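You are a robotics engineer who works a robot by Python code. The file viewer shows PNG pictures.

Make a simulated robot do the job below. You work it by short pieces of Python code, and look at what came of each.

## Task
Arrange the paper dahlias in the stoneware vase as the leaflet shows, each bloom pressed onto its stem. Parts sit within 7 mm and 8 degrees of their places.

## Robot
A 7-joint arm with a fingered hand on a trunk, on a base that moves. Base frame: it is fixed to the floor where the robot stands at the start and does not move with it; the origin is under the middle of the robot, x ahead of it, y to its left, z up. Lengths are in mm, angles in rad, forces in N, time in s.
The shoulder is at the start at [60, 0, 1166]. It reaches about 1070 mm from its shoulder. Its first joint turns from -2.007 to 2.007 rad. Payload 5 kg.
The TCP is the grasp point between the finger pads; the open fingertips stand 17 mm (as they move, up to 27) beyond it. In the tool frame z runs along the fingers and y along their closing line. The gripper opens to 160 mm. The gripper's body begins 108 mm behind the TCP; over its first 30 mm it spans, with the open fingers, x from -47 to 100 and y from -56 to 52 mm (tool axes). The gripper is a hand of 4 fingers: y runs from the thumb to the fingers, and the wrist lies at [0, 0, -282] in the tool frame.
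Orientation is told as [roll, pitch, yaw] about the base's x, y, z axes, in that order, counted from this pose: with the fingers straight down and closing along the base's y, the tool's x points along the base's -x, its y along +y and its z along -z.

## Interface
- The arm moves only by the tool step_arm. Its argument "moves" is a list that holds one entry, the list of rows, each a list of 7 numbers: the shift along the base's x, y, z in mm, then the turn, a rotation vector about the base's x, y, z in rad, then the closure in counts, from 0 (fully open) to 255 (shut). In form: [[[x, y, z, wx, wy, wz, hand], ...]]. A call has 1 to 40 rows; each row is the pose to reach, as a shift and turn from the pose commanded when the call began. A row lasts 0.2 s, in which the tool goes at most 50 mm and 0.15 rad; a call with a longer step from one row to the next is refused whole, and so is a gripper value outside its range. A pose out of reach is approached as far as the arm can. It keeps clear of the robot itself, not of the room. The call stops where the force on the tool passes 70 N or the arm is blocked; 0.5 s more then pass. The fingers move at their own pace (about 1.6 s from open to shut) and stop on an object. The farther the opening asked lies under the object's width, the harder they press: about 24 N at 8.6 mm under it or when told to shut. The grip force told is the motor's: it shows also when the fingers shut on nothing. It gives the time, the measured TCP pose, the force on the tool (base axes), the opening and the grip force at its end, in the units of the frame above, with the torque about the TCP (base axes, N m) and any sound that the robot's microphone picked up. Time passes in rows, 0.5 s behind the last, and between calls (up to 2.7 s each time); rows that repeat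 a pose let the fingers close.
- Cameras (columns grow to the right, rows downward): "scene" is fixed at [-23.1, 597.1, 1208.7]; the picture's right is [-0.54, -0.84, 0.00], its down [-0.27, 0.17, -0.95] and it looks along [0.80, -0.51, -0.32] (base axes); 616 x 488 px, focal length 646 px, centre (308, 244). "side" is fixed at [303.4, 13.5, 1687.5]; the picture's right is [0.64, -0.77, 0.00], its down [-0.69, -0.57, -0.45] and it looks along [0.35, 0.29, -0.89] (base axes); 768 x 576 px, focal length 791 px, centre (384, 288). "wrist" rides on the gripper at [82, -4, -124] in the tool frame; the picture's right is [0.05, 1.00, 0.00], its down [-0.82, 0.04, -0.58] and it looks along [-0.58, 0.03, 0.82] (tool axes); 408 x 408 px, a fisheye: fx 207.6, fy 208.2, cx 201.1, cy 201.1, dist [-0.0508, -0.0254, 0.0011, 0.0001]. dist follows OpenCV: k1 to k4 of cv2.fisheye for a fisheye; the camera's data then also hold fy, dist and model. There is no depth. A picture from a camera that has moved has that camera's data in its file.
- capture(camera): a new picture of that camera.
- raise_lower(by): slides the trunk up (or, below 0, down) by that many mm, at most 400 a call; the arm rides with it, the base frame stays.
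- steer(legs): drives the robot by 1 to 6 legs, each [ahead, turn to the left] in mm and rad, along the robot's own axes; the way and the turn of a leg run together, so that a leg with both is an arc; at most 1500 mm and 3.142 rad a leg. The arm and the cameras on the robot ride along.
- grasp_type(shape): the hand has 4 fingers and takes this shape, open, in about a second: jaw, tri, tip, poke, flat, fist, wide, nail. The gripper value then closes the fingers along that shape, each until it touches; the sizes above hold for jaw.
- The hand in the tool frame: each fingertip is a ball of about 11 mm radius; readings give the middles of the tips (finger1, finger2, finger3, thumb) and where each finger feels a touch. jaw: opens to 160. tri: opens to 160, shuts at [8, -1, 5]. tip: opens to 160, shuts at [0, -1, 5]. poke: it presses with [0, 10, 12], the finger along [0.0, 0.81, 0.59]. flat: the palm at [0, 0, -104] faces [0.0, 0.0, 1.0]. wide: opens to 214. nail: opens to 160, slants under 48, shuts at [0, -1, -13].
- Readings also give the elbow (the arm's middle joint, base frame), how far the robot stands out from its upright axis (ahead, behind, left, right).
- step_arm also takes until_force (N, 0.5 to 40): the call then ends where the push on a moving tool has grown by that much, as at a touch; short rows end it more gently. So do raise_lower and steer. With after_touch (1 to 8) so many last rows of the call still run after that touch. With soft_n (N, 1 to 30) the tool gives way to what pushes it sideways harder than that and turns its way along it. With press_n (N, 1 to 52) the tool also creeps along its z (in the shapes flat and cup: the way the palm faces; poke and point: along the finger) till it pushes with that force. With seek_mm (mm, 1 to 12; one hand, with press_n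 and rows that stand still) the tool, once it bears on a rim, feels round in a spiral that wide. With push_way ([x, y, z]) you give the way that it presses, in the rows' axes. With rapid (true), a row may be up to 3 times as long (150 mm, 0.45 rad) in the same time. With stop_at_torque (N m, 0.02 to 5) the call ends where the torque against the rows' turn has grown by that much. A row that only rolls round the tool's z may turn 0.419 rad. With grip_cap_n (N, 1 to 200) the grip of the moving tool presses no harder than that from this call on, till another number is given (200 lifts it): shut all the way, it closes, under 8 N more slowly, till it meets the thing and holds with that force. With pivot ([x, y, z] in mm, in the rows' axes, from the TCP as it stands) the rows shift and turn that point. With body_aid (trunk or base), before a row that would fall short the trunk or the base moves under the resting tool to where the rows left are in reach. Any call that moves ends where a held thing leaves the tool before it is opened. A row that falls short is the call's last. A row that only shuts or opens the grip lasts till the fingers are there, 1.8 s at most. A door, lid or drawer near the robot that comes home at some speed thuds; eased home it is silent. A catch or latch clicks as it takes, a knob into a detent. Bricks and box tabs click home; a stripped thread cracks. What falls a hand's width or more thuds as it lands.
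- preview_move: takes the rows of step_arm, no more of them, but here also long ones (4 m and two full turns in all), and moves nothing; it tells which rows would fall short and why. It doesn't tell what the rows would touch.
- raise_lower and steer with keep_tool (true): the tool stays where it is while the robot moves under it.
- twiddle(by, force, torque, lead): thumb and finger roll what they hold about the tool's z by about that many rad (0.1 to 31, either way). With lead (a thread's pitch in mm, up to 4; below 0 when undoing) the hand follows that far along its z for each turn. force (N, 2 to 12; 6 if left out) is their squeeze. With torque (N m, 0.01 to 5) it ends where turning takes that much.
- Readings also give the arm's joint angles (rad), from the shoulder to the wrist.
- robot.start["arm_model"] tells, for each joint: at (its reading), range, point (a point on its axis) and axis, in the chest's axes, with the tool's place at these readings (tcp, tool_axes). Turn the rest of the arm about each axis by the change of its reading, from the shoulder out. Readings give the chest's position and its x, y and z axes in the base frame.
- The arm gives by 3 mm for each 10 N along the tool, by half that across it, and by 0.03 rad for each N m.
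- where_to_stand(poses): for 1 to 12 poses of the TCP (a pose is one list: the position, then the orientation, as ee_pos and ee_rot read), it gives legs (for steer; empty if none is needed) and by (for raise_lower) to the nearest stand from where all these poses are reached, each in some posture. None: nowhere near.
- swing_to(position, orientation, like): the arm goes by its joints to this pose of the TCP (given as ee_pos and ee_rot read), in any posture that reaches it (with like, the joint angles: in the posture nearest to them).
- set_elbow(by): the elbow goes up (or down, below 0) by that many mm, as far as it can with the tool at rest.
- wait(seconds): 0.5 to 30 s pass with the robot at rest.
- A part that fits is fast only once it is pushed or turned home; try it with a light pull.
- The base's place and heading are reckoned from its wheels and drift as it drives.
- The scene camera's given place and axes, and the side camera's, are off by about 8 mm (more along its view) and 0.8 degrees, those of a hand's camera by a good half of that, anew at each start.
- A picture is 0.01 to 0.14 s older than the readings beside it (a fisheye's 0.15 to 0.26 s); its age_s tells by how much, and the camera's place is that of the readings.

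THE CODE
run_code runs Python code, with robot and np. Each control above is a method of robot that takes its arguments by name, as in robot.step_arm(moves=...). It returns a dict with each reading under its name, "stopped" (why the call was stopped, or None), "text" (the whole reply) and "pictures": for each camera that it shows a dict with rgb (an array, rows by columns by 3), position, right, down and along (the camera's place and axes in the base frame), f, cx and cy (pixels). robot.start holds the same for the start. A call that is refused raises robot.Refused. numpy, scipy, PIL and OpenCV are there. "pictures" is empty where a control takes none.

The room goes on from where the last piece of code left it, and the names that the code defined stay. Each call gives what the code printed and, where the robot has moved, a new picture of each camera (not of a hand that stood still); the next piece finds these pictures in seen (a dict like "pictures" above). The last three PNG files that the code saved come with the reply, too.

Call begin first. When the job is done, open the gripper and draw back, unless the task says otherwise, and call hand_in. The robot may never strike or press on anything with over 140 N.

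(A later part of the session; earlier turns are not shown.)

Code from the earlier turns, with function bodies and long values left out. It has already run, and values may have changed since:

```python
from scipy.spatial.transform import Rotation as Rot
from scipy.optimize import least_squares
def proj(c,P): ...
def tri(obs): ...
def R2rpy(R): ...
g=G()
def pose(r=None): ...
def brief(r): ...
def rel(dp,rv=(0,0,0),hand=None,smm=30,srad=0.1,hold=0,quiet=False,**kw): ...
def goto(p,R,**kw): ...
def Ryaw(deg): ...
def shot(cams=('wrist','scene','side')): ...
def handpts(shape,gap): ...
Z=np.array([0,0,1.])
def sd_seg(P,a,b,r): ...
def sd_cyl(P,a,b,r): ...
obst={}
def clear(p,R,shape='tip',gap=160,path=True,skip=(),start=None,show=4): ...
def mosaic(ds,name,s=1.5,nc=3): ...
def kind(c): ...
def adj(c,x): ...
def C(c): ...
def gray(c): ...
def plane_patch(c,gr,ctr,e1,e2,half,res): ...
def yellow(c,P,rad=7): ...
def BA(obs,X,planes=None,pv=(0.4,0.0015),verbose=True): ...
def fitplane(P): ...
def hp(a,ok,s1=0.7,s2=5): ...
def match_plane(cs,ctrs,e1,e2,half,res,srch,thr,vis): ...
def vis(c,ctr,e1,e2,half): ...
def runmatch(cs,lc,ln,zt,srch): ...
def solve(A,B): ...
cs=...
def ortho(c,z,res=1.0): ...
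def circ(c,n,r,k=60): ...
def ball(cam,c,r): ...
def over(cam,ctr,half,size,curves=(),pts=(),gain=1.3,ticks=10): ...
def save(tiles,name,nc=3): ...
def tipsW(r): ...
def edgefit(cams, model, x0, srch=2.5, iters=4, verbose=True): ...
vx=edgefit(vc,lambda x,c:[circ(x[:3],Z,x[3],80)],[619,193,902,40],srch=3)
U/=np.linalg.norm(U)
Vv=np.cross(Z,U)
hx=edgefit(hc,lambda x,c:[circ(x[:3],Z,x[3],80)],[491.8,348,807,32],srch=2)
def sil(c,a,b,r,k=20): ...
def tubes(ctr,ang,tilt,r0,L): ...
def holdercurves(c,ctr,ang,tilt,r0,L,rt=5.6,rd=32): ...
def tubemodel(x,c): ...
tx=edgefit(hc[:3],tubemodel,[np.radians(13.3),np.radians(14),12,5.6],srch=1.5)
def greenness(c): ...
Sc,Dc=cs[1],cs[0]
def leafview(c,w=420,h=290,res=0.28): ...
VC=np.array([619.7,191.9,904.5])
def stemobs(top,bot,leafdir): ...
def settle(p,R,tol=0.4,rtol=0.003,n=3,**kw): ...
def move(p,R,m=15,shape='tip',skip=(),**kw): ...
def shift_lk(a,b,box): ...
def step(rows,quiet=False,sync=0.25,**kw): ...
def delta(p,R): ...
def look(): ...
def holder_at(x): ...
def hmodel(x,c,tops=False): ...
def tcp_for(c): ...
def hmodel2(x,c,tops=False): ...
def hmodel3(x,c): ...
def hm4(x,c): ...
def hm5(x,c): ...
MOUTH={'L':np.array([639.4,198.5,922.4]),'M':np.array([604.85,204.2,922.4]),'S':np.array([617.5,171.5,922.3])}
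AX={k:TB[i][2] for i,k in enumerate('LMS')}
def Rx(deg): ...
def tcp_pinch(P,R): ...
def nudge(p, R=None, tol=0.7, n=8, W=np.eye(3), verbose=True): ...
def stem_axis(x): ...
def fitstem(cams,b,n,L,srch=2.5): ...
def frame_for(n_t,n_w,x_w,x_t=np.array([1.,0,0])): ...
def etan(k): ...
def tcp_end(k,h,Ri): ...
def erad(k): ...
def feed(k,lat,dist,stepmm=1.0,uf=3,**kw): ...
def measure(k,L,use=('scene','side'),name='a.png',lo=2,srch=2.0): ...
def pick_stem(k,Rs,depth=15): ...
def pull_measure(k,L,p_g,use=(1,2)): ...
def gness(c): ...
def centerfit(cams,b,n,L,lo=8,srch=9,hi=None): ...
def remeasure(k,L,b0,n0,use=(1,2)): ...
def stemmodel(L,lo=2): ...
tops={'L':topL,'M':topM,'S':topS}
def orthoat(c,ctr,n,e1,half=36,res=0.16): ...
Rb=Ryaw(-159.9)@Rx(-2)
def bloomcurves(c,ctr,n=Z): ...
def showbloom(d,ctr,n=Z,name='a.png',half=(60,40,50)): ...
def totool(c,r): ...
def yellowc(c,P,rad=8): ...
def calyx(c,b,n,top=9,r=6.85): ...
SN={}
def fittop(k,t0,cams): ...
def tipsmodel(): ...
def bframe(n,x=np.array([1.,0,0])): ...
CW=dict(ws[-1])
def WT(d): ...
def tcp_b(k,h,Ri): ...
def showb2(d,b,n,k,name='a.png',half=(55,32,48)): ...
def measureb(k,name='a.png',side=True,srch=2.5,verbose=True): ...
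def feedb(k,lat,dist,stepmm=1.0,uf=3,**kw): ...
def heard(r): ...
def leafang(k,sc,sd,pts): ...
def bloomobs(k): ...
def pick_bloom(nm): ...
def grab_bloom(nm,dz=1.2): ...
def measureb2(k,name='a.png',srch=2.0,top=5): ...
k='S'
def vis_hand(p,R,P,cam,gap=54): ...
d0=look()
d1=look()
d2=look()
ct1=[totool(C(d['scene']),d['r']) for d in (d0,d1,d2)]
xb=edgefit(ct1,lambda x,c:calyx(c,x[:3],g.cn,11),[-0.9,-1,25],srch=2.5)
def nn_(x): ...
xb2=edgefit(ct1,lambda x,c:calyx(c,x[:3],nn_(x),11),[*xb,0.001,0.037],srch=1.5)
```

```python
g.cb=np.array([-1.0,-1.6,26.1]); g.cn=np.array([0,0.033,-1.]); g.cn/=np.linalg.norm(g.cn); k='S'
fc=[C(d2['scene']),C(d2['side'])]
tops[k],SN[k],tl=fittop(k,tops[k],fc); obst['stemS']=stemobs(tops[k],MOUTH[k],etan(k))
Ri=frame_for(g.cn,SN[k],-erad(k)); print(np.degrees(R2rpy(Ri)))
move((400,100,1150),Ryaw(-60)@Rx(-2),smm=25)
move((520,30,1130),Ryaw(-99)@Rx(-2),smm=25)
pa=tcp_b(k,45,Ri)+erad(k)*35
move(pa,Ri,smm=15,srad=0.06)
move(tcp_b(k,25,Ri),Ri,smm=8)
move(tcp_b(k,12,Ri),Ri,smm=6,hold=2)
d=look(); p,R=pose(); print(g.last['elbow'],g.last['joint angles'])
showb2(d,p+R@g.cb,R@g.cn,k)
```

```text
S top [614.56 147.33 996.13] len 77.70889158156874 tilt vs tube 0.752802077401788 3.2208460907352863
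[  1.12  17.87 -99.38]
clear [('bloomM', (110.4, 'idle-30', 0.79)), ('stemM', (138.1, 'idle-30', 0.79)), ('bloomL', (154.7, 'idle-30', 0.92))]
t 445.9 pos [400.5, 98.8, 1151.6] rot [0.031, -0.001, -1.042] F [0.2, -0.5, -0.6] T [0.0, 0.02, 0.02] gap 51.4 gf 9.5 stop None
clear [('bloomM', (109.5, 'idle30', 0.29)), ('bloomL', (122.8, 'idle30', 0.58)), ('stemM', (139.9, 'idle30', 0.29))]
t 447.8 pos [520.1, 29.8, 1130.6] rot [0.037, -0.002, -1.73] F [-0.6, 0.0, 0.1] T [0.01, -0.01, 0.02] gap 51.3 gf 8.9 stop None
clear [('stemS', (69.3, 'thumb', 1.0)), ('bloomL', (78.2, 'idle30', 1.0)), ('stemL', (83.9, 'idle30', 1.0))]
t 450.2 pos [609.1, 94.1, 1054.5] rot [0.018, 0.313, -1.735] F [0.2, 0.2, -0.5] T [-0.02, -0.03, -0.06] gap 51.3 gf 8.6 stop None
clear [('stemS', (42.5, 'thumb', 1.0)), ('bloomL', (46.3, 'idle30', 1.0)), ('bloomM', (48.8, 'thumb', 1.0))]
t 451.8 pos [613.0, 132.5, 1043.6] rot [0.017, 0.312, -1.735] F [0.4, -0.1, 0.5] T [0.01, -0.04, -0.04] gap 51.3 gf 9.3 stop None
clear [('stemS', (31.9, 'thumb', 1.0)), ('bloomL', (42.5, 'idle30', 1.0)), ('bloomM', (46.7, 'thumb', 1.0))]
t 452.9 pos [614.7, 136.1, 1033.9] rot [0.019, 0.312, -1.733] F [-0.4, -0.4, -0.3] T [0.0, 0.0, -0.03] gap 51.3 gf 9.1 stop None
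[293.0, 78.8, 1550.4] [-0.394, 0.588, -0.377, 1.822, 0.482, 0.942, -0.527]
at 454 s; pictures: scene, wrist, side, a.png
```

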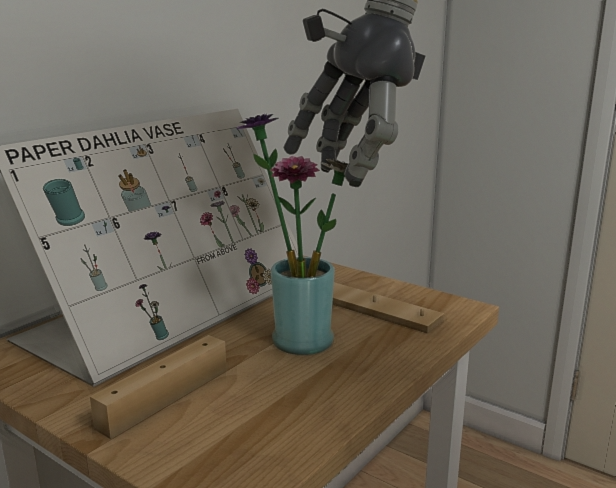

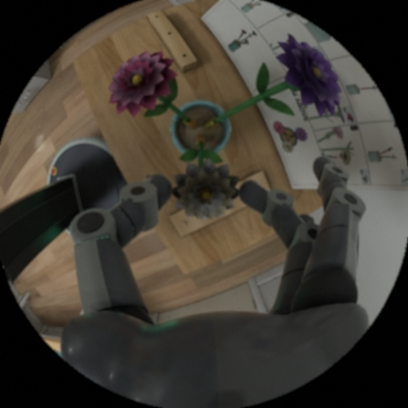

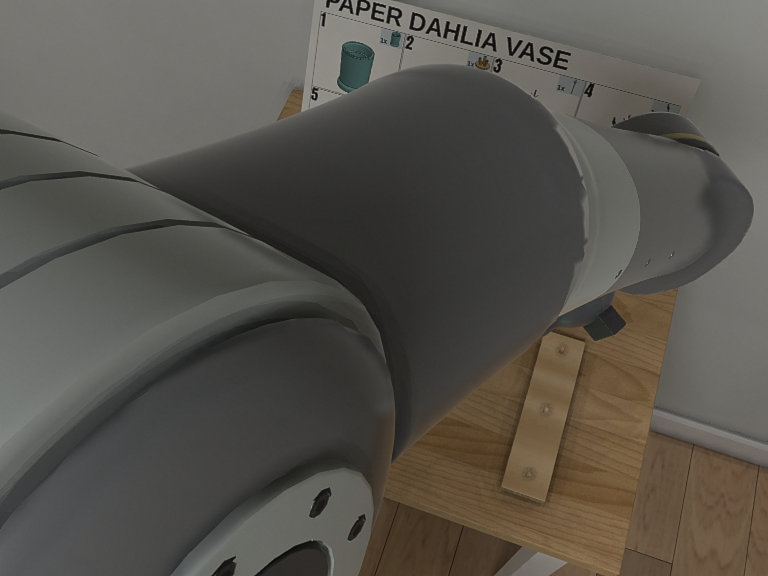

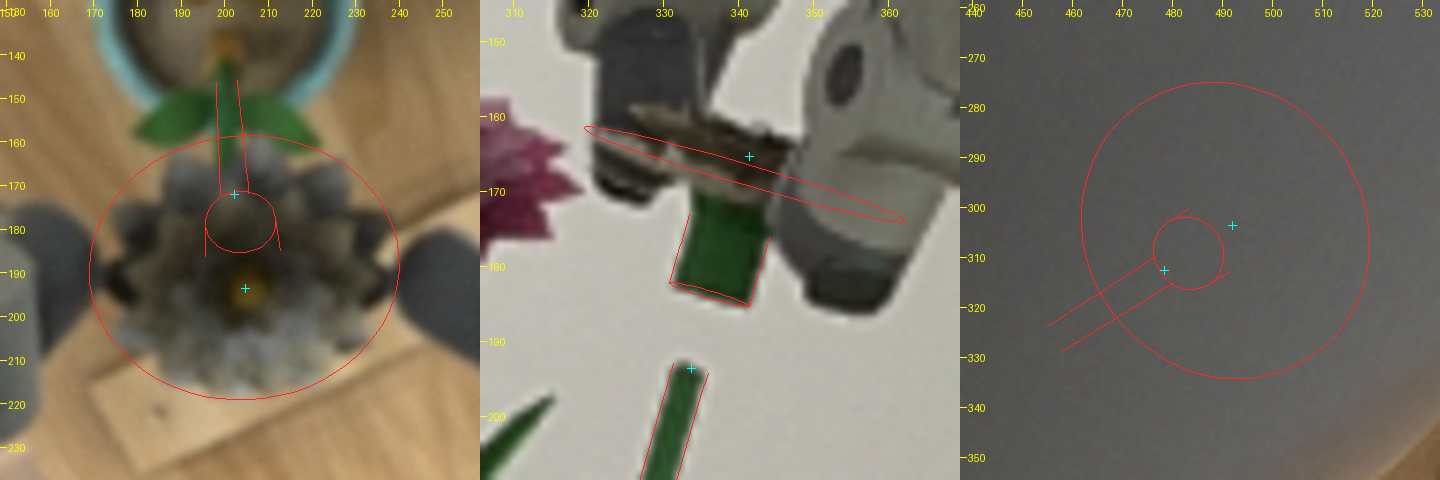

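```python
old=np.array([612.04,149.89,996.72]); new=tops['S'].copy(); bS=MOUTH['S']+erad('S')*0.5
def worldcam(d):
    p,R=pose(d['r']); o=WT(d); o['position']=p+R@CW['position']
    for q in ('right','down','along'): o[q]=R@CW[q]
    return o
T=[]
for t in (old,new):
    T+=[over(fc[1],t,20,450,sil(fc[1],bS,t,2.9),[t],gain=2),over(worldcam(d),t-SN['S']*50,24,450,sil(worldcam(d),bS,t,2.9)+[circ(MOUTH['S'],AX['S'],5.25)],[t],gain=2),over(C(d['scene']),t-SN['S']*10,20,450,sil(C(d['scene']),bS,t,2.9),[t],gain=1.5)]
save(T,'a.png')
```

```text
at 454 s; pictures: a.png
```

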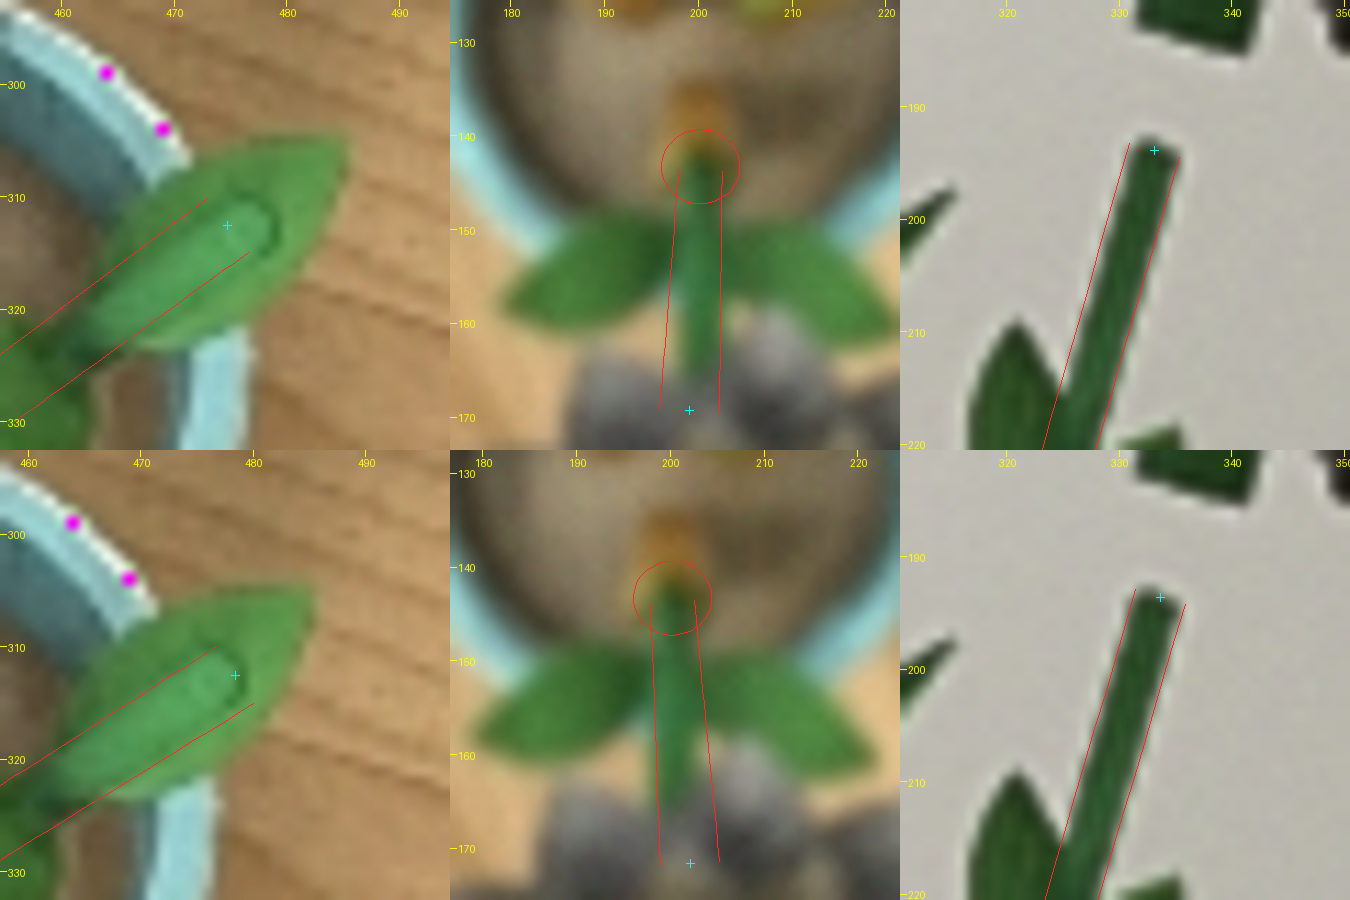

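```python
t,e=tri([(fc[1],(476.1,312.9)),(fc[0],(333.2,193.9))]); print(t,e)
tops['S']=t; SN['S']=(t-bS)/np.linalg.norm(t-bS); print(np.degrees(SN['S']@etan('S')),np.degrees(SN['S']@erad('S')))
def measureb3(k,name='a.png'):
    d=look(); p,R=pose(); sc=C(d['scene']); wc=worldcam(d)
    b0,n=p+R@g.cb,R@g.cn
    v=b0-sc['position']; v/=np.linalg.norm(v); e1=np.cross(v,Z); e1/=np.linalg.norm(e1); e2=np.cross(v,e1)
    y=edgefit([sc],lambda y,c:calyx(c,b0+y[0]*e1+y[1]*e2,n,7),[0.01,0.01],srch=2,iters=5,verbose=False); uv=proj(sc,b0+y[0]*e1+y[1]*e2)
    # wrist: sideways error of the hand against the vase rim and the stem
    def shifted(y): o=dict(wc); o['position']=wc['position']+y[0]*R[:,1]+y[1]*R[:,0]; return o
    yv=edgefit([wc],lambda y,c:[circ(vx[:3]-y[0]*R[:,1]-y[1]*R[:,0],Z,vx[3],90)],[0.01,0.01],srch=2,iters=4,verbose=False)
    s=least_squares(lambda dl:np.concatenate([(proj(sc,b0+dl)-uv)/0.15,[(dl@R[:,1]-yv[0])/0.4],dl/0.9]),np.zeros(3)); b=b0+s.x
    h=(b-tops[k])@SN[k]; off=b-tops[k]-h*SN[k]; o0=b0-tops[k]-((b0-tops[k])@SN[k])*SN[k]
    print('h %.1f off(tan,rad) %.2f %.2f | by pose %.1f %.2f %.2f | rim'%(h,off@etan(k),off@erad(k),(b0-tops[k])@SN[k],o0@etan(k),o0@erad(k)),yv,s.fun[:3])
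    w2=shifted(yv)
    if name: save([over(w2,tops[k]-SN[k]*50,40,560,sil(w2,bS,tops[k],2.9)+[circ(vx[:3],Z,vx[3])]+sil(w2,b-n*80,b,0.01),gain=1.8),over(sc,b,22,560,calyx(sc,b,n,7)+sil(sc,bS,tops[k],2.9),[tops[k]],gain=1.5)],name,2)
    return h,off,b,n
Ri=frame_for(g.cn,SN[k],-erad(k))
goto(tcp_b(k,10,Ri),Ri,hold=1)
h,off,b,n=measureb3('S',name='b.png')
rel(-off-SN[k]*(h-4),smm=4,hold=1)
h,off,b,n=measureb3('S')
```

```text
[612.94 148.92 996.21] [array([-0. , -0.2]), array([0.1, 0.1])]
-0.6210579434078061 2.277762575764063
t 454.3 pos [612.5, 139.6, 1031.1] rot [0.05, 0.3, -1.733] F [0.8, 0.1, 1.2] T [-0.01, -0.03, 0.0] gap 51.3 gf 8.8 stop None
h 9.8 off(tan,rad) 0.19 -0.53 | by pose 9.9 1.10 -0.44 | rim [-1.1   0.89] [ 0.03 -0.    0.47]
t 455.6 pos [612.3, 141.5, 1024.8] rot [0.048, 0.3, -1.735] F [0.4, -0.8, 0.0] T [0.0, -0.01, 0.0] gap 51.3 gf 8.7 stop None
h 4.1 off(tan,rad) -0.56 0.01 | by pose 3.2 0.49 -0.53 | rim [-1.19 -0.22] [-0.19  0.19  0.44]
at 456 s; pictures: scene, wrist, side, b.png, a.png
```

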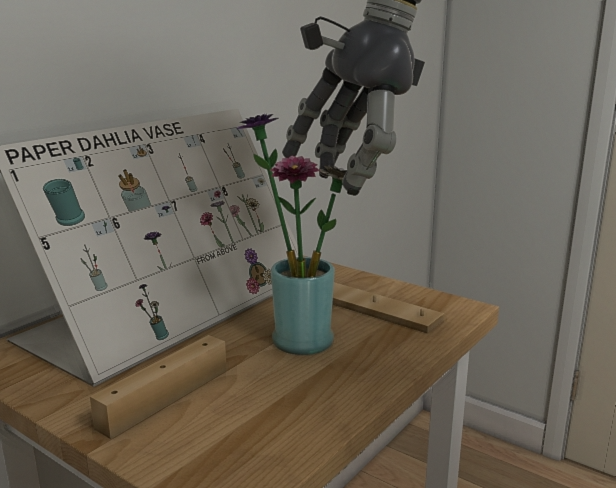

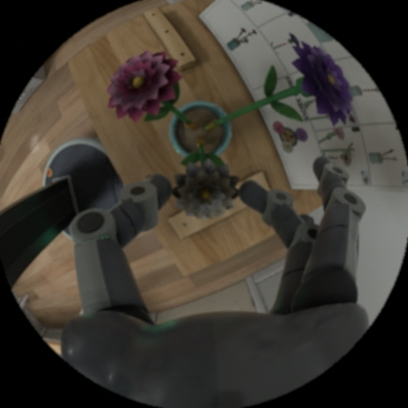

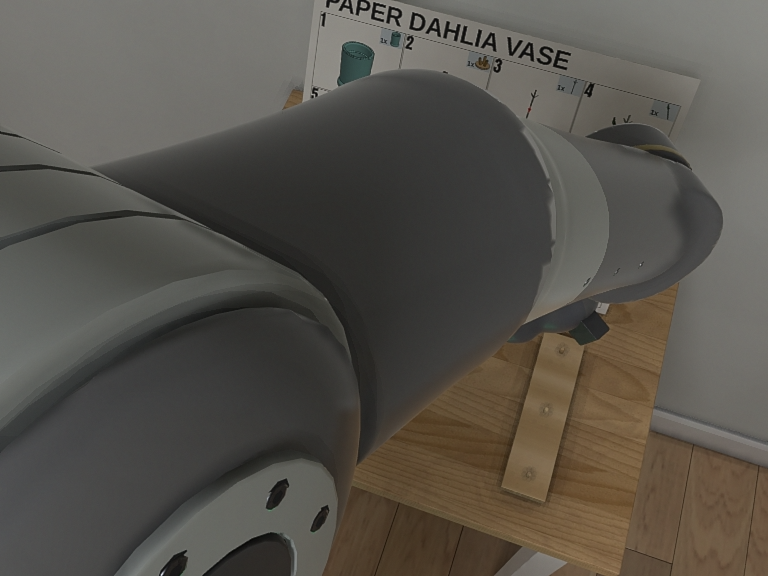

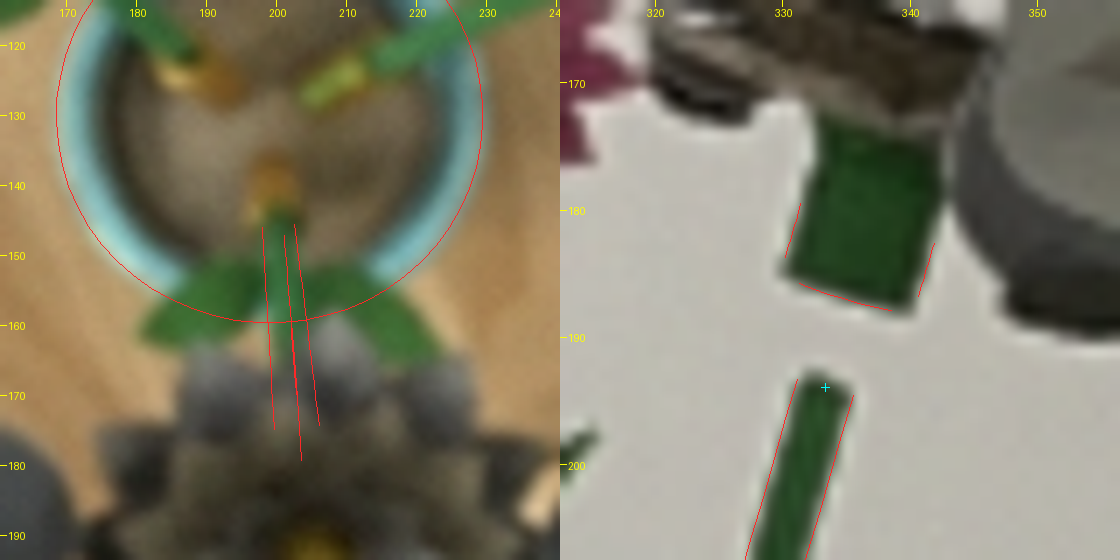

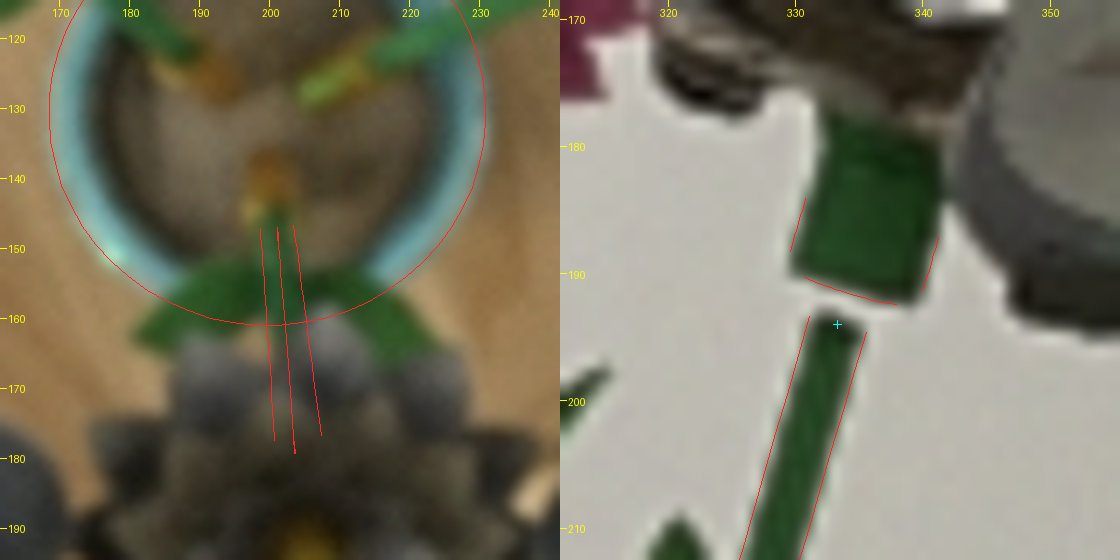

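```python
r=feedb('S',-0.4*erad('S'),9); print(heard(r))
h,off,b,n=measureb3('S'); brief(g.last)
```

```text
t 458.3 pos [612.1, 143.5, 1017.7] rot [0.048, 0.3, -1.735] F [-0.2, 0.8, -0.5] T [0.02, -0.01, 0.03] gap 51.3 gf 8.8 stop None
[0.1, 36.2, 5.9] [0.0, -38.3, 4.7] [None, [-0.8, 27.5, 8.2], None, [-0.5, -29.2, 6.1]] []
[]
h -5.0 off(tan,rad) -0.05 -0.01 | by pose -3.8 -0.39 -0.26 | rim [0.43 0.14] [-0.01 -0.29 -0.33]
t 458.9 pos [612.0, 143.6, 1017.9] rot [0.05, 0.3, -1.735] F [-0.1, -0.5, 0.0] T [-0.03, 0.01, 0.02] gap 51.3 gf 8.4 stop None
at 459 s; pictures: scene, wrist, side, a.png
```

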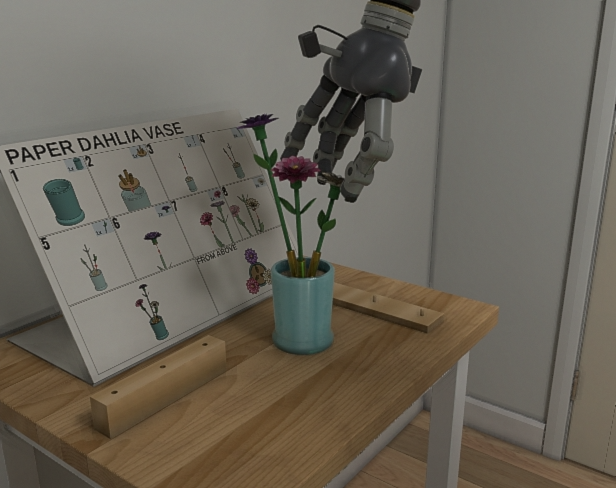

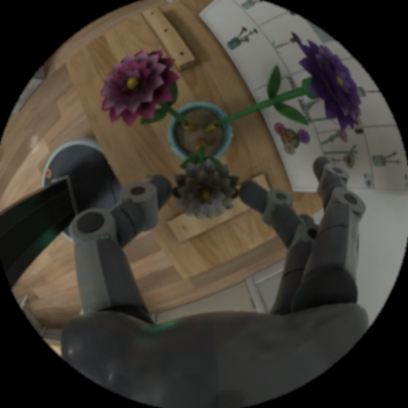

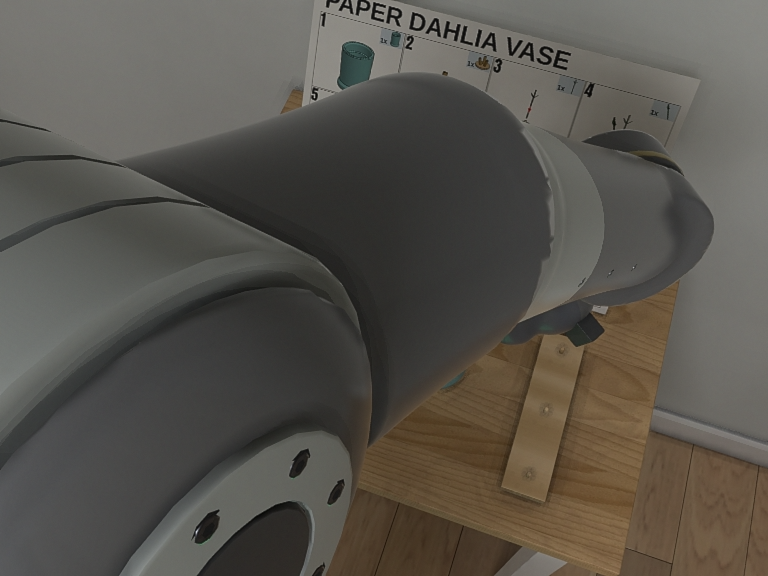

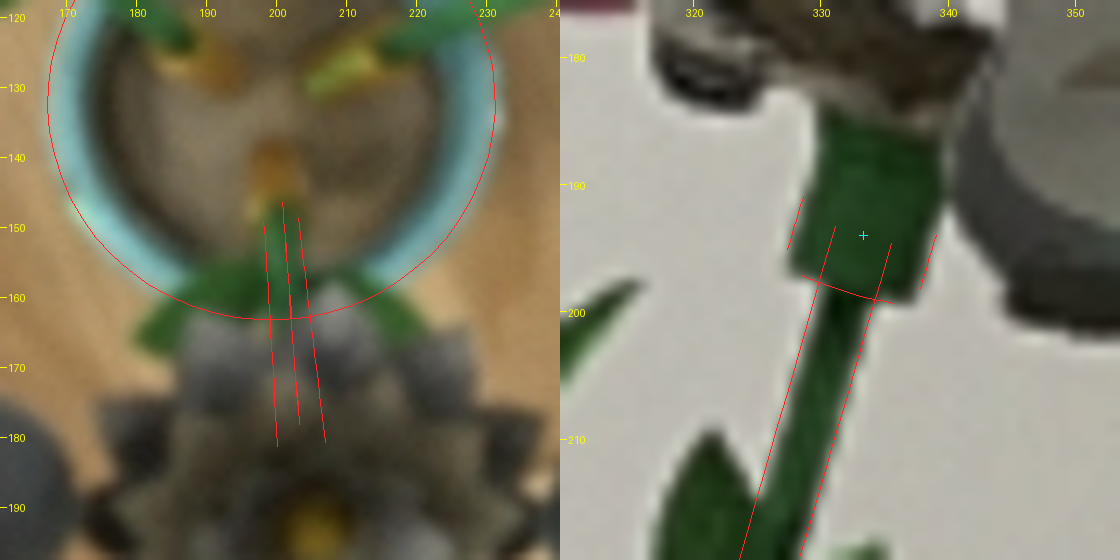

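```python
r=feedb('S',-0.3*erad('S'),11.5,stepmm=0.5,uf=5); print(heard(r))
h,off,b,n=measureb3('S'); brief(g.last)
```

```text
t 463.2 pos [613.0, 145.9, 1011.5] rot [0.05, 0.3, -1.735] F [-0.4, -1.1, 1.7] T [-0.03, -0.05, 0.0] gap 51.1 gf 9.2 stop stopped in row 19: the force on the tool changed by as much as was asked; the commanded pose now lies on the row's line, as far along as the tool got
[0.1, 36.2, 5.9] [0.0, -38.3, 4.7] [None, [-1.1, 27.4, 7.3], None, [-1.1, -28.2, 4.1]] []
['heard: snap']
h -10.9 off(tan,rad) -0.26 -0.66 | by pose -10.8 0.15 -0.70 | rim [-0.48  0.63] [-0.01 -0.02  0.18]
t 463.8 pos [613.0, 145.9, 1011.4] rot [0.05, 0.3, -1.735] F [0.6, -1.4, 2.6] T [0.0, -0.07, 0.02] gap 51.1 gf 9.1 stop None
at 464 s; pictures: scene, wrist, side, a.png
```

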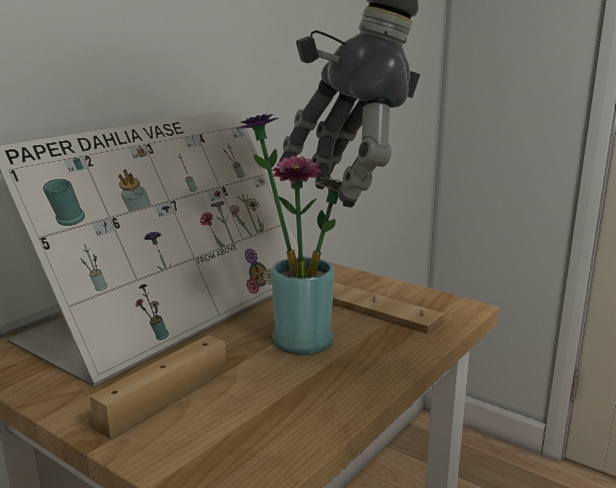

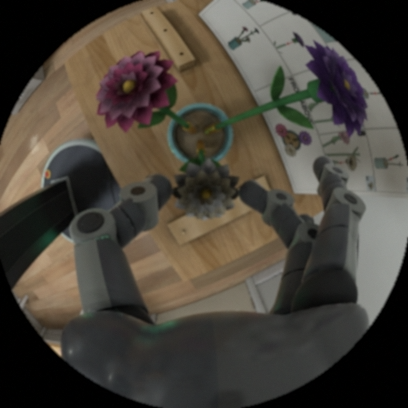

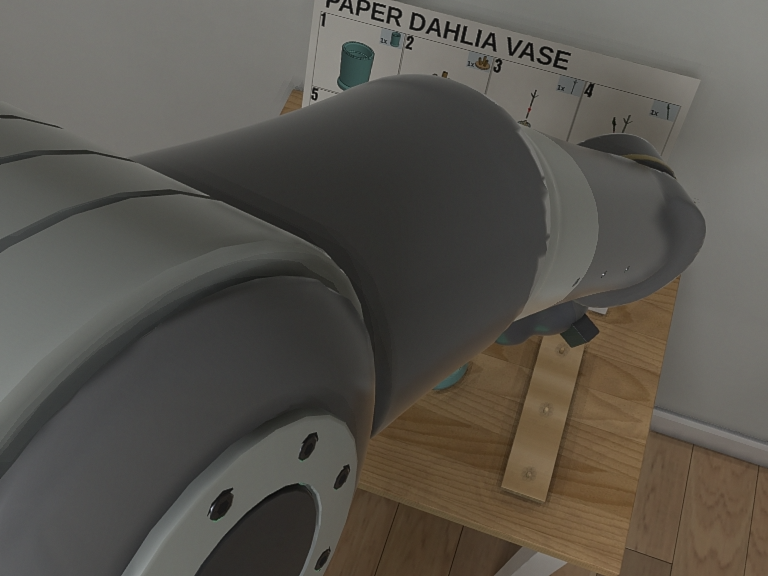

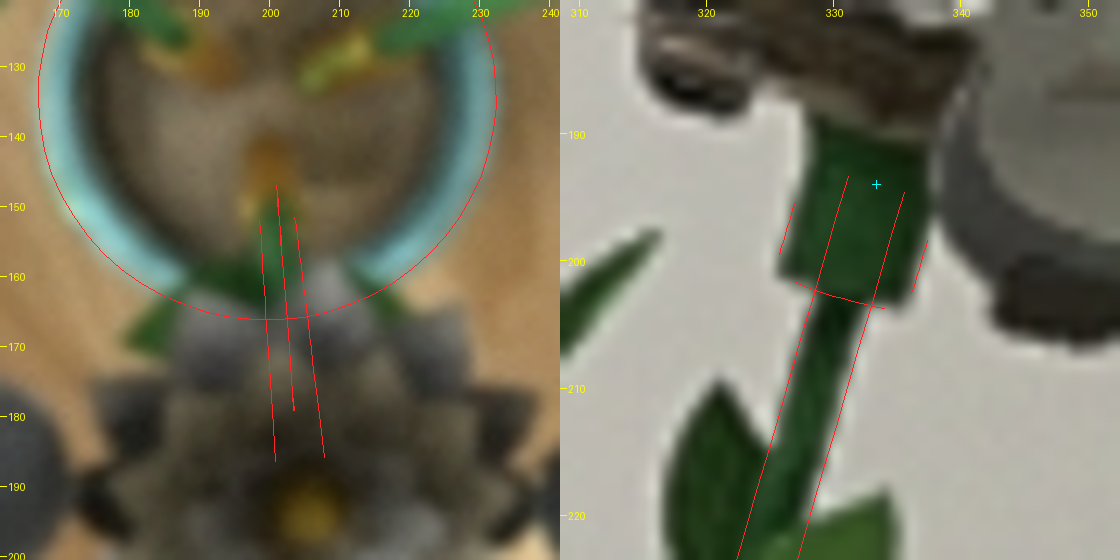

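```python
dA=g.shots[-1]
r=rel(SN['S']*6,smm=1.5,hold=1,until_force=5); dB=look()
print('leaf shift px',shift_lk(dA['scene']['rgb'],dB['scene']['rgb'],(316,215,338,233)))
r=feedb('S',np.zeros(3),5,stepmm=0.5,uf=2); print(heard(r))
r=step([[0,0,0,0,0,0,h_] for h_ in (172,160,150,138,138)]); print(heard(r))
obst['bloomS']=bloomobs('S')
p,R=pose()
move(p+SN['S']*40,R,smm=8,skip=('bloomS',),hold=1)
dC=look()
move(p+SN['S']*60+erad('S')*50,R,smm=15)
move((520,-40,1150),Ryaw(-90),smm=25)
move((420,-200,1120),Ryaw(-60),smm=25,hand=0,hold=2)
d=look(); print(g.last['elbow'])
save([over(C(q['scene']),tops['S']-Z*15,35,450,[],[tops['S']]) for q in (dA,dB,d)],'a.png',3)
```

```text
t 465.2 pos [612.3, 143.6, 1016.4] rot [0.05, 0.3, -1.735] F [0.0, 0.3, 0.0] T [-0.01, 0.01, -0.01] gap 51.1 gf 9.0 stop None
leaf shift px [ 1.29 -3.81]
t 468.0 pos [612.7, 146.8, 1011.7] rot [0.05, 0.3, -1.735] F [0.3, 0.5, -0.9] T [-0.02, 0.0, -0.03] gap 51.1 gf 9.0 stop None
[0.1, 36.2, 5.9] [0.0, -38.3, 4.7] [None, [-0.5, 27.3, 8.2], None, [-1.1, -28.7, 5.4]] []
[]
t 470.0 pos [612.7, 146.8, 1011.7] rot [0.05, 0.3, -1.735] F [-0.6, 0.1, 0.2] T [0.01, 0.0, -0.03] gap 72.1 gf 0.1 stop None
[]
clear [('bloomL', (30.5, 'idle30', 0.0)), ('stemS', (31.5, 'thumb', 0.0)), ('stemM', (32.5, 'thumb', 0.0))]
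t 471.7 pos [609.1, 135.0, 1049.0] rot [0.045, 0.294, -1.735] F [0.6, 0.3, -0.2] T [0.02, -0.02, 0.04] gap 71.9 gf 0.1 stop None
clear [('bloomS', (27.0, 'thumb', 0.0)), ('bloomL', (41.0, 'idle30', 0.0)), ('bloomM', (44.0, 'thumb', 0.0))]
t 473.6 pos [599.8, 82.4, 1057.4] rot [0.045, 0.294, -1.735] F [0.7, 0.2, 0.5] T [0.0, 0.0, -0.01] gap 71.9 gf 0.2 stop None
clear [('bloomS', (57.2, 'f0', 0.0)), ('stemS', (85.0, 'f0', 0.0)), ('bloomL', (86.8, 'idle30', 0.0))]
t 475.5 pos [519.6, -37.4, 1148.4] rot [0.002, 0.004, -1.576] F [-0.4, -0.1, 0.5] T [-0.03, 0.01, -0.01] gap 72.0 gf 0.1 stop None
clear [('bloomS', (181.4, 'idle30', 0.0)), ('bloomL', (199.3, 'idle30', 0.0)), ('stemS', (207.2, 'idle30', 0.0))]
t 477.7 pos [420.5, -200.0, 1120.2] rot [-0.005, -0.001, -1.048] F [-0.1, -0.8, 0.3] T [0.01, 0.02, -0.02] gap 159.4 gf 0.0 stop None
[153.3, -14.6, 1628.0]
at 478 s; pictures: scene, wrist, side, a.png
```

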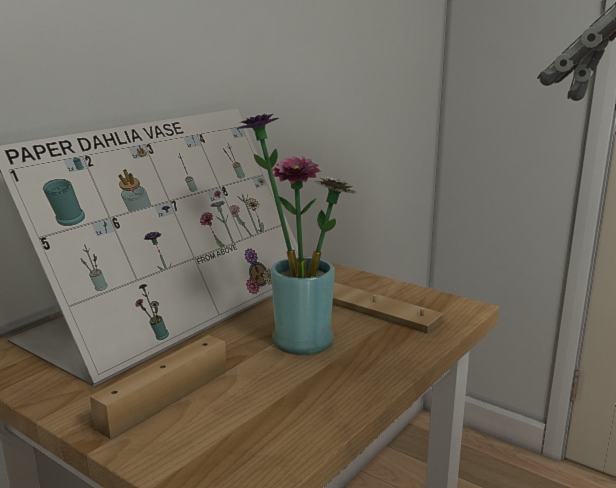

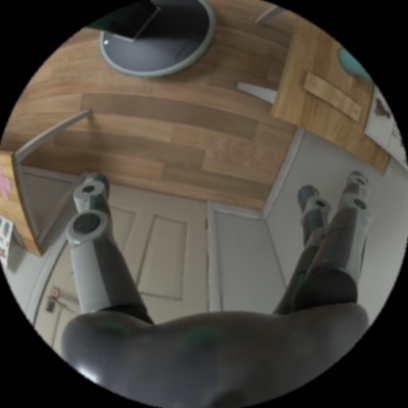

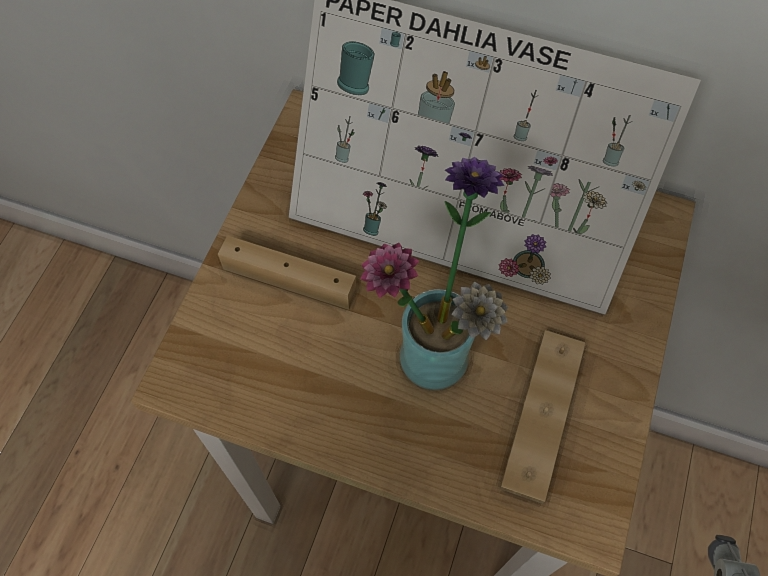

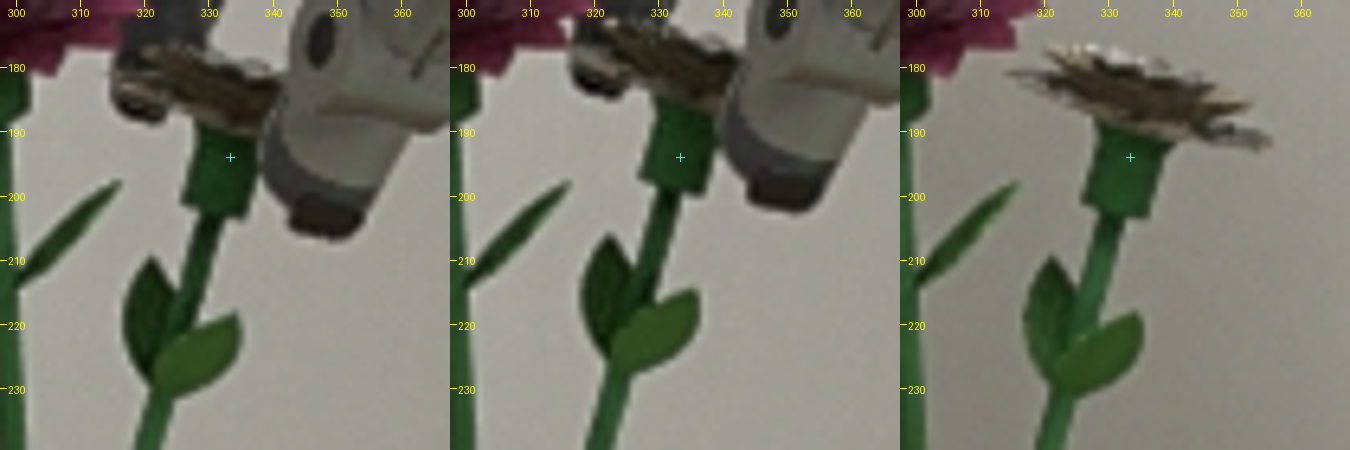

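```python
g.last=robot.wait(seconds=3); ds=[shot(('scene','side')) for i in range(4)]
sc=C(ds[0]['scene']); sd=C(ds[0]['side'])
sc['rgb']=np.mean([q['scene']['rgb'] for q in ds],0); sd['rgb']=np.mean([q['side']['rgb'] for q in ds],0)
vnow=edgefit([sc,sd],lambda x,c:[circ([x[0],x[1],vx[2]],Z,vx[3],120)],vx[:2],srch=1.5); vst=edgefit([Sc,Dc],lambda x,c:[circ([x[0],x[1],vx[2]],Z,vx[3],120)],vx[:2],srch=1.5)
def hm6(x,c):
    ctr,n0,tb=holder_at([x[0],x[1],889.6,0,0,x[2]]); o=[]
    for i,(b,t,n) in enumerate(tb): o+=sil(c,b+n*(4 if kind(c)!='scene' else 22),t-n*2,5.25,20)
    return o
x6=edgefit([sc,sd],hm6,[620.58,191.49,0.36],srch=1.5); print('holder',x6[:2]-vnow,np.degrees(x6[2]))
def report(sc,sd,x6,vc,name='a.png'):
    ctr,n0,tb=holder_at([x6[0],x6[1],889.6,0,0,x6[2]]); T=[]
    for i,k in enumerate('LMS'):
        n=SN[k]; b0=tops[k]-11.5*n; v=b0-sc['position']; v/=np.linalg.norm(v); e1=np.cross(v,Z); e1/=np.linalg.norm(e1); e2=np.cross(v,e1)
        y=edgefit([sc],lambda y,c:calyx(c,b0+y[0]*e1+y[1]*e2,n,5),[0.01,0.01],srch=2.5,iters=5,verbose=False); uv=proj(sc,b0+y[0]*e1+y[1]*e2)
        ys,_=yellowc(sd,b0+23.6*n,rad=6)
        b=least_squares(lambda b:np.concatenate([(proj(sc,b)-uv)/0.15,(proj(sd,b+23.8*n)-ys)/0.3]),b0).x
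        out=[]
        for tilt,r0 in ((14.0,12.0),(14.65,11.7),(15.0,11.7)):
            Lk={'L':157.6,'M':117.5,'S':77.6}[k]+33.7-11.5
            nb,nt_,nn=tubes([vc[0],vc[1],889.6],x6[2],np.radians(tilt),r0,Lk)[i]
            out.append((round(float(np.linalg.norm(b-nt_)),1),round(float(np.linalg.norm(b+20*n-nt_-20*nn)),1)))
        e=b-(tb[i][1]+tb[i][2]*({'L':157.6,'M':117.5,'S':77.6}[k]-11.5))
        print(k,'calyx',b,'off tube axis (tan,rad,axial)',np.array([e@etan(k),e@erad(k),e@AX[k]]),'dev (foot,head) for tilt 14/14.65/15',out)
        T+=[over(sc,b+8*n,26,400,calyx(sc,b,n,5),[b+23.8*n],gain=1.5),over(sd,b+20*n,38,400,[],[b+23.8*n],gain=1.5)]
    save(T[::2]+T[1::2],name)
report(sc,sd,x6,vnow)
save([over(c,VC+Z*8,42,600,hm6(x6,c)+[circ([*vnow,vx[2]],Z,vx[3])],gain=1.5) for c in (sc,sd)],'b.png',2)
```

```text
fit [619.62 191.7 ] mad 0.36 135
fit [619.74 191.52] mad 0.25 163
fit [620.27 190.95   0.35] mad 0.13 182
holder [ 0.65 -0.75] 19.85764434078196
L calyx [ 679.03  213.46 1062.52] off tube axis (tan,rad,axial) [1.13 5.84 0.46] dev (foot,head) for tilt 14/14.65/15 [(7.9, 8.9), (6.2, 6.9), (5.1, 5.7)]
M calyx [ 580.53  223.34 1023.52] off tube axis (tan,rad,axial) [ 0.8   4.42 -0.13] dev (foot,head) for tilt 14/14.65/15 [(4.9, 5.8), (3.6, 4.3), (2.8, 3.4)]
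S calyx [613.52 152.14 985.91] off tube axis (tan,rad,axial) [0.15 2.44 0.38] dev (foot,head) for tilt 14/14.65/15 [(4.0, 5.0), (3.2, 4.0), (2.7, 3.3)]
at 481 s; pictures: scene, wrist, side, a.png, b.png
```

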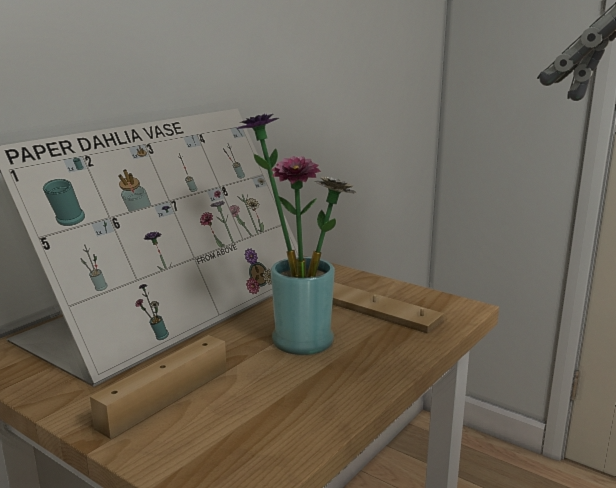

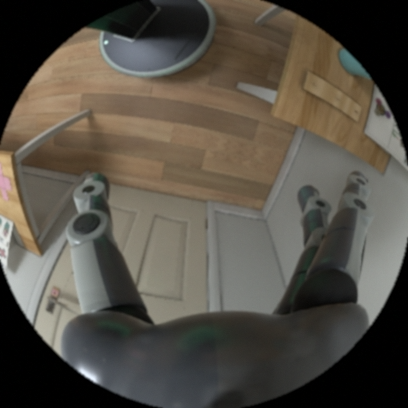

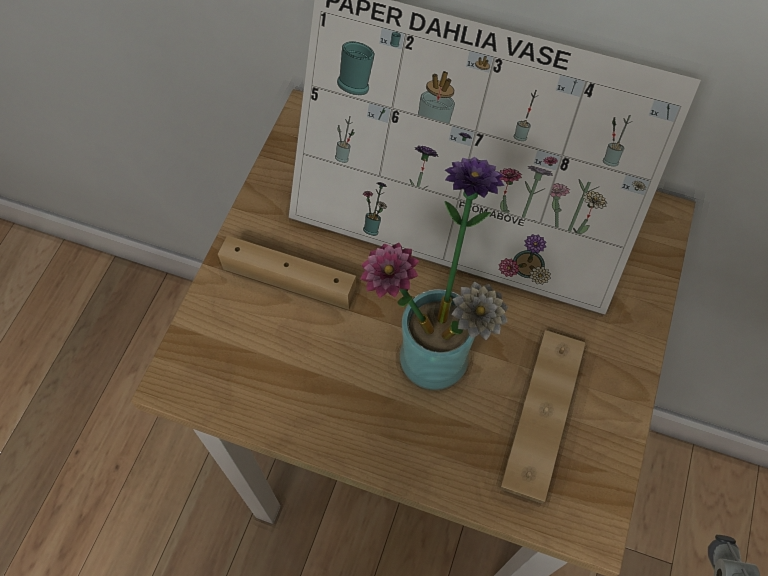

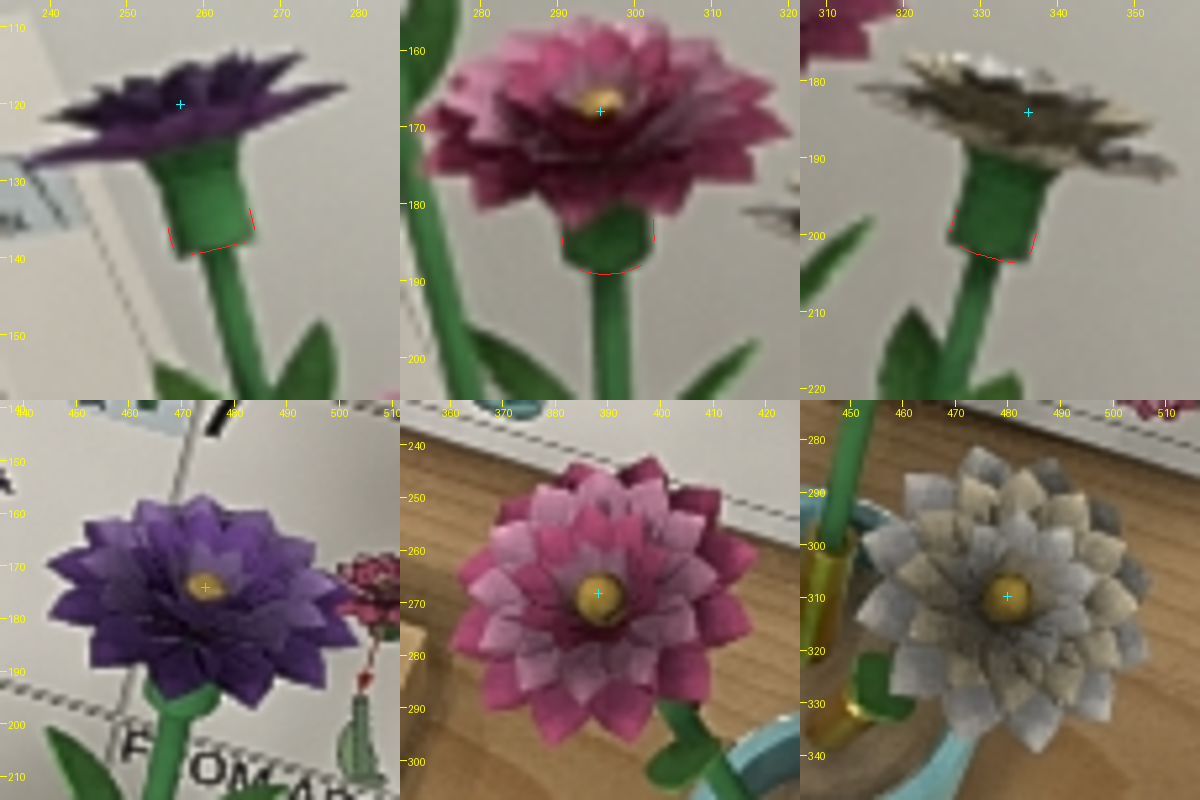

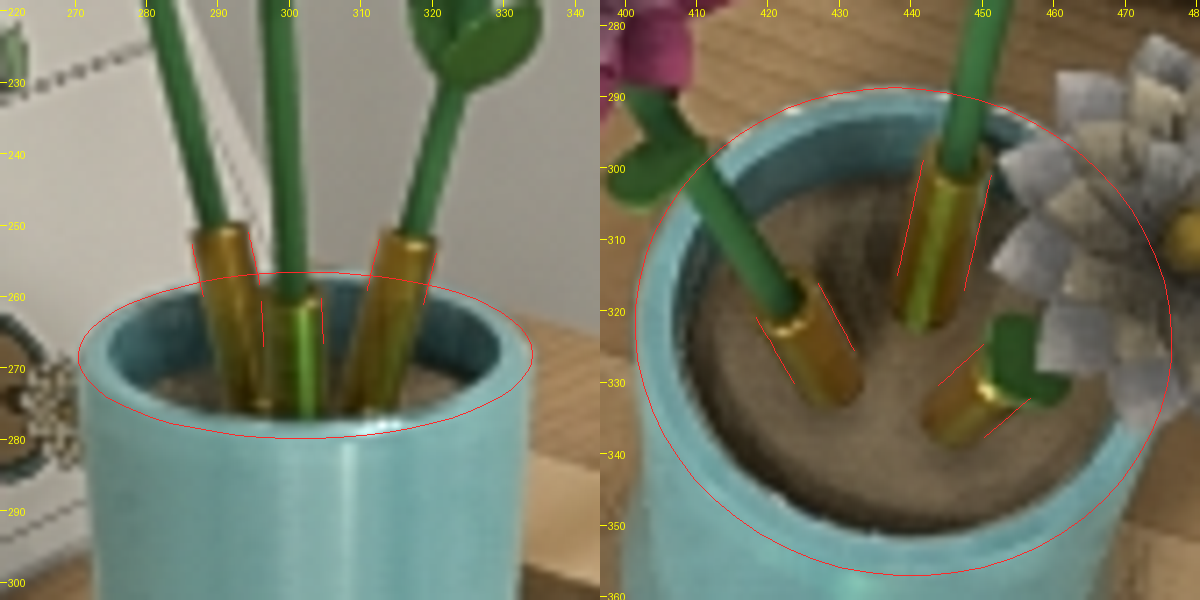

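```python
# tube tilt from many views of the holder on the table
hv=[cs[0],cs[1],cs[12]]+[C(s[q]) for s in g.shots if 67<s['r']['time_s']<96 for q in ('wrist',) if 'wrist' in s]
avgS=dict(Sc); avgS['rgb']=np.mean([s['scene']['rgb'] for s in g.shots[:12]],0); avgD=dict(Dc); avgD['rgb']=np.mean([s['side']['rgb'] for s in g.shots[:12]],0)
def tm(x,c):
    o=[]
    for b,t,n in tubes([x[4],x[5],hx[2]],x[0],x[1],x[2],33.7): o+=sil(c,b+n*3,t-n*2,x[3],28)
    return o
for vs in ([avgS,avgD],[avgS],[hv[3]],[hv[-1]],[hv[5]]):
    x=edgefit(vs,tm,[*tx,hx[0],hx[1]],srch=1.5,verbose=False); print(np.degrees(x[1]),x[2:])
ctr,n0,TB2=holder_at([x6[0],x6[1],889.6,0,0,x6[2]])
obst.pop('tubes'); obst['bloomS']=bloomobs('S')
for i,k in enumerate('LMS'): obst['tube'+k]=(lambda b,t:lambda P:sd_cyl(P,b,t,5.3))(TB2[i][0],TB2[i][1])
Pc=TB2[0][1]+U*(5.1+12.3)-Z*2.0; print(Pc)
H,N=handpts('tip',160); tipm=np.array([0,-92,4.]); keep=np.linalg.norm(H[:,:3]-tipm,axis=1)>18
rs=Rot.random(30000,random_state=1).as_matrix(); best=[]
for Rm in rs:
    if Rm[2,2]>-0.2: continue
    pp=Pc-Rm@tipm; W=pp+H[keep,:3]@Rm.T; wr=pp-282*Rm[:,2]
    if np.linalg.norm(wr-[60,0,1200])>750: continue
    c_=min((f(W)-H[keep,3]).min() for f in obst.values()); best.append((c_,Rm,pp))
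best.sort(key=lambda a:-a[0])
for c_,Rm,pp in best[:8]: print(round(c_,1),np.degrees(R2rpy(Rm)),pp,'z axis',Rm[:,2]@np.array([U,Vv,Z]).T,'y axis',Rm[:,1]@np.array([U,Vv,Z]).T)
```

```text
14.540784455351481 [ 11.77   5.34 491.95 347.88]
12.069108679839255 [  997.01    50.85  4949.96 -1826.28]
35.13897842379904 [-59.6   33.58 487.81 382.57]
6.621101557610911 [ 459.15   54.68 1223.62  588.76]
83.77799581211805 [-28.82  -0.05 469.16 348.36]
[655.62 203.81 920.2 ]
10.1 [ -29.38  -28.27 -167.88] [653.58 119.37 883.52] z axis [-0.34  0.54 -0.77] y axis [-0.35 -0.83 -0.43]
9.7 [  72.45  -46.86 -138.84] [720.22 228.5  981.01] z axis [ 0.14 -0.97 -0.21] y axis [ 0.76 -0.03  0.65]
9.3 [ 60.18  46.35 -10.36] [721.46 234.75 976.67] z axis [ 0.13  0.93 -0.34] y axis [0.79 0.11 0.6 ]
9.3 [  70.59  -42.76 -143.58] [719.67 217.76 984.88] z axis [ 0.05 -0.97 -0.24] y axis [ 0.71 -0.14  0.69]
9.3 [-31.06  33.38  31.23] [592.97 260.4  883.43] z axis [-0.36 -0.6  -0.72] y axis [-0.44  0.79 -0.43]
9.3 [  69.81  -44.31 -140.4 ] [720.68 221.3  982.99] z axis [ 0.09 -0.97 -0.25] y axis [ 0.73 -0.11  0.67]
9.2 [70.47 41.26 -0.97] [714.13 229.81 986.39] z axis [ 0.13  0.96 -0.25] y axis [0.7  0.09 0.71]
9.1 [ 66.45  48.36 -14.57] [726.1  219.68 977.31] z axis [ 0.28  0.92 -0.27] y axis [ 0.79 -0.06  0.61]
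at 481 s; pictures: none, as the robot has not moved
```

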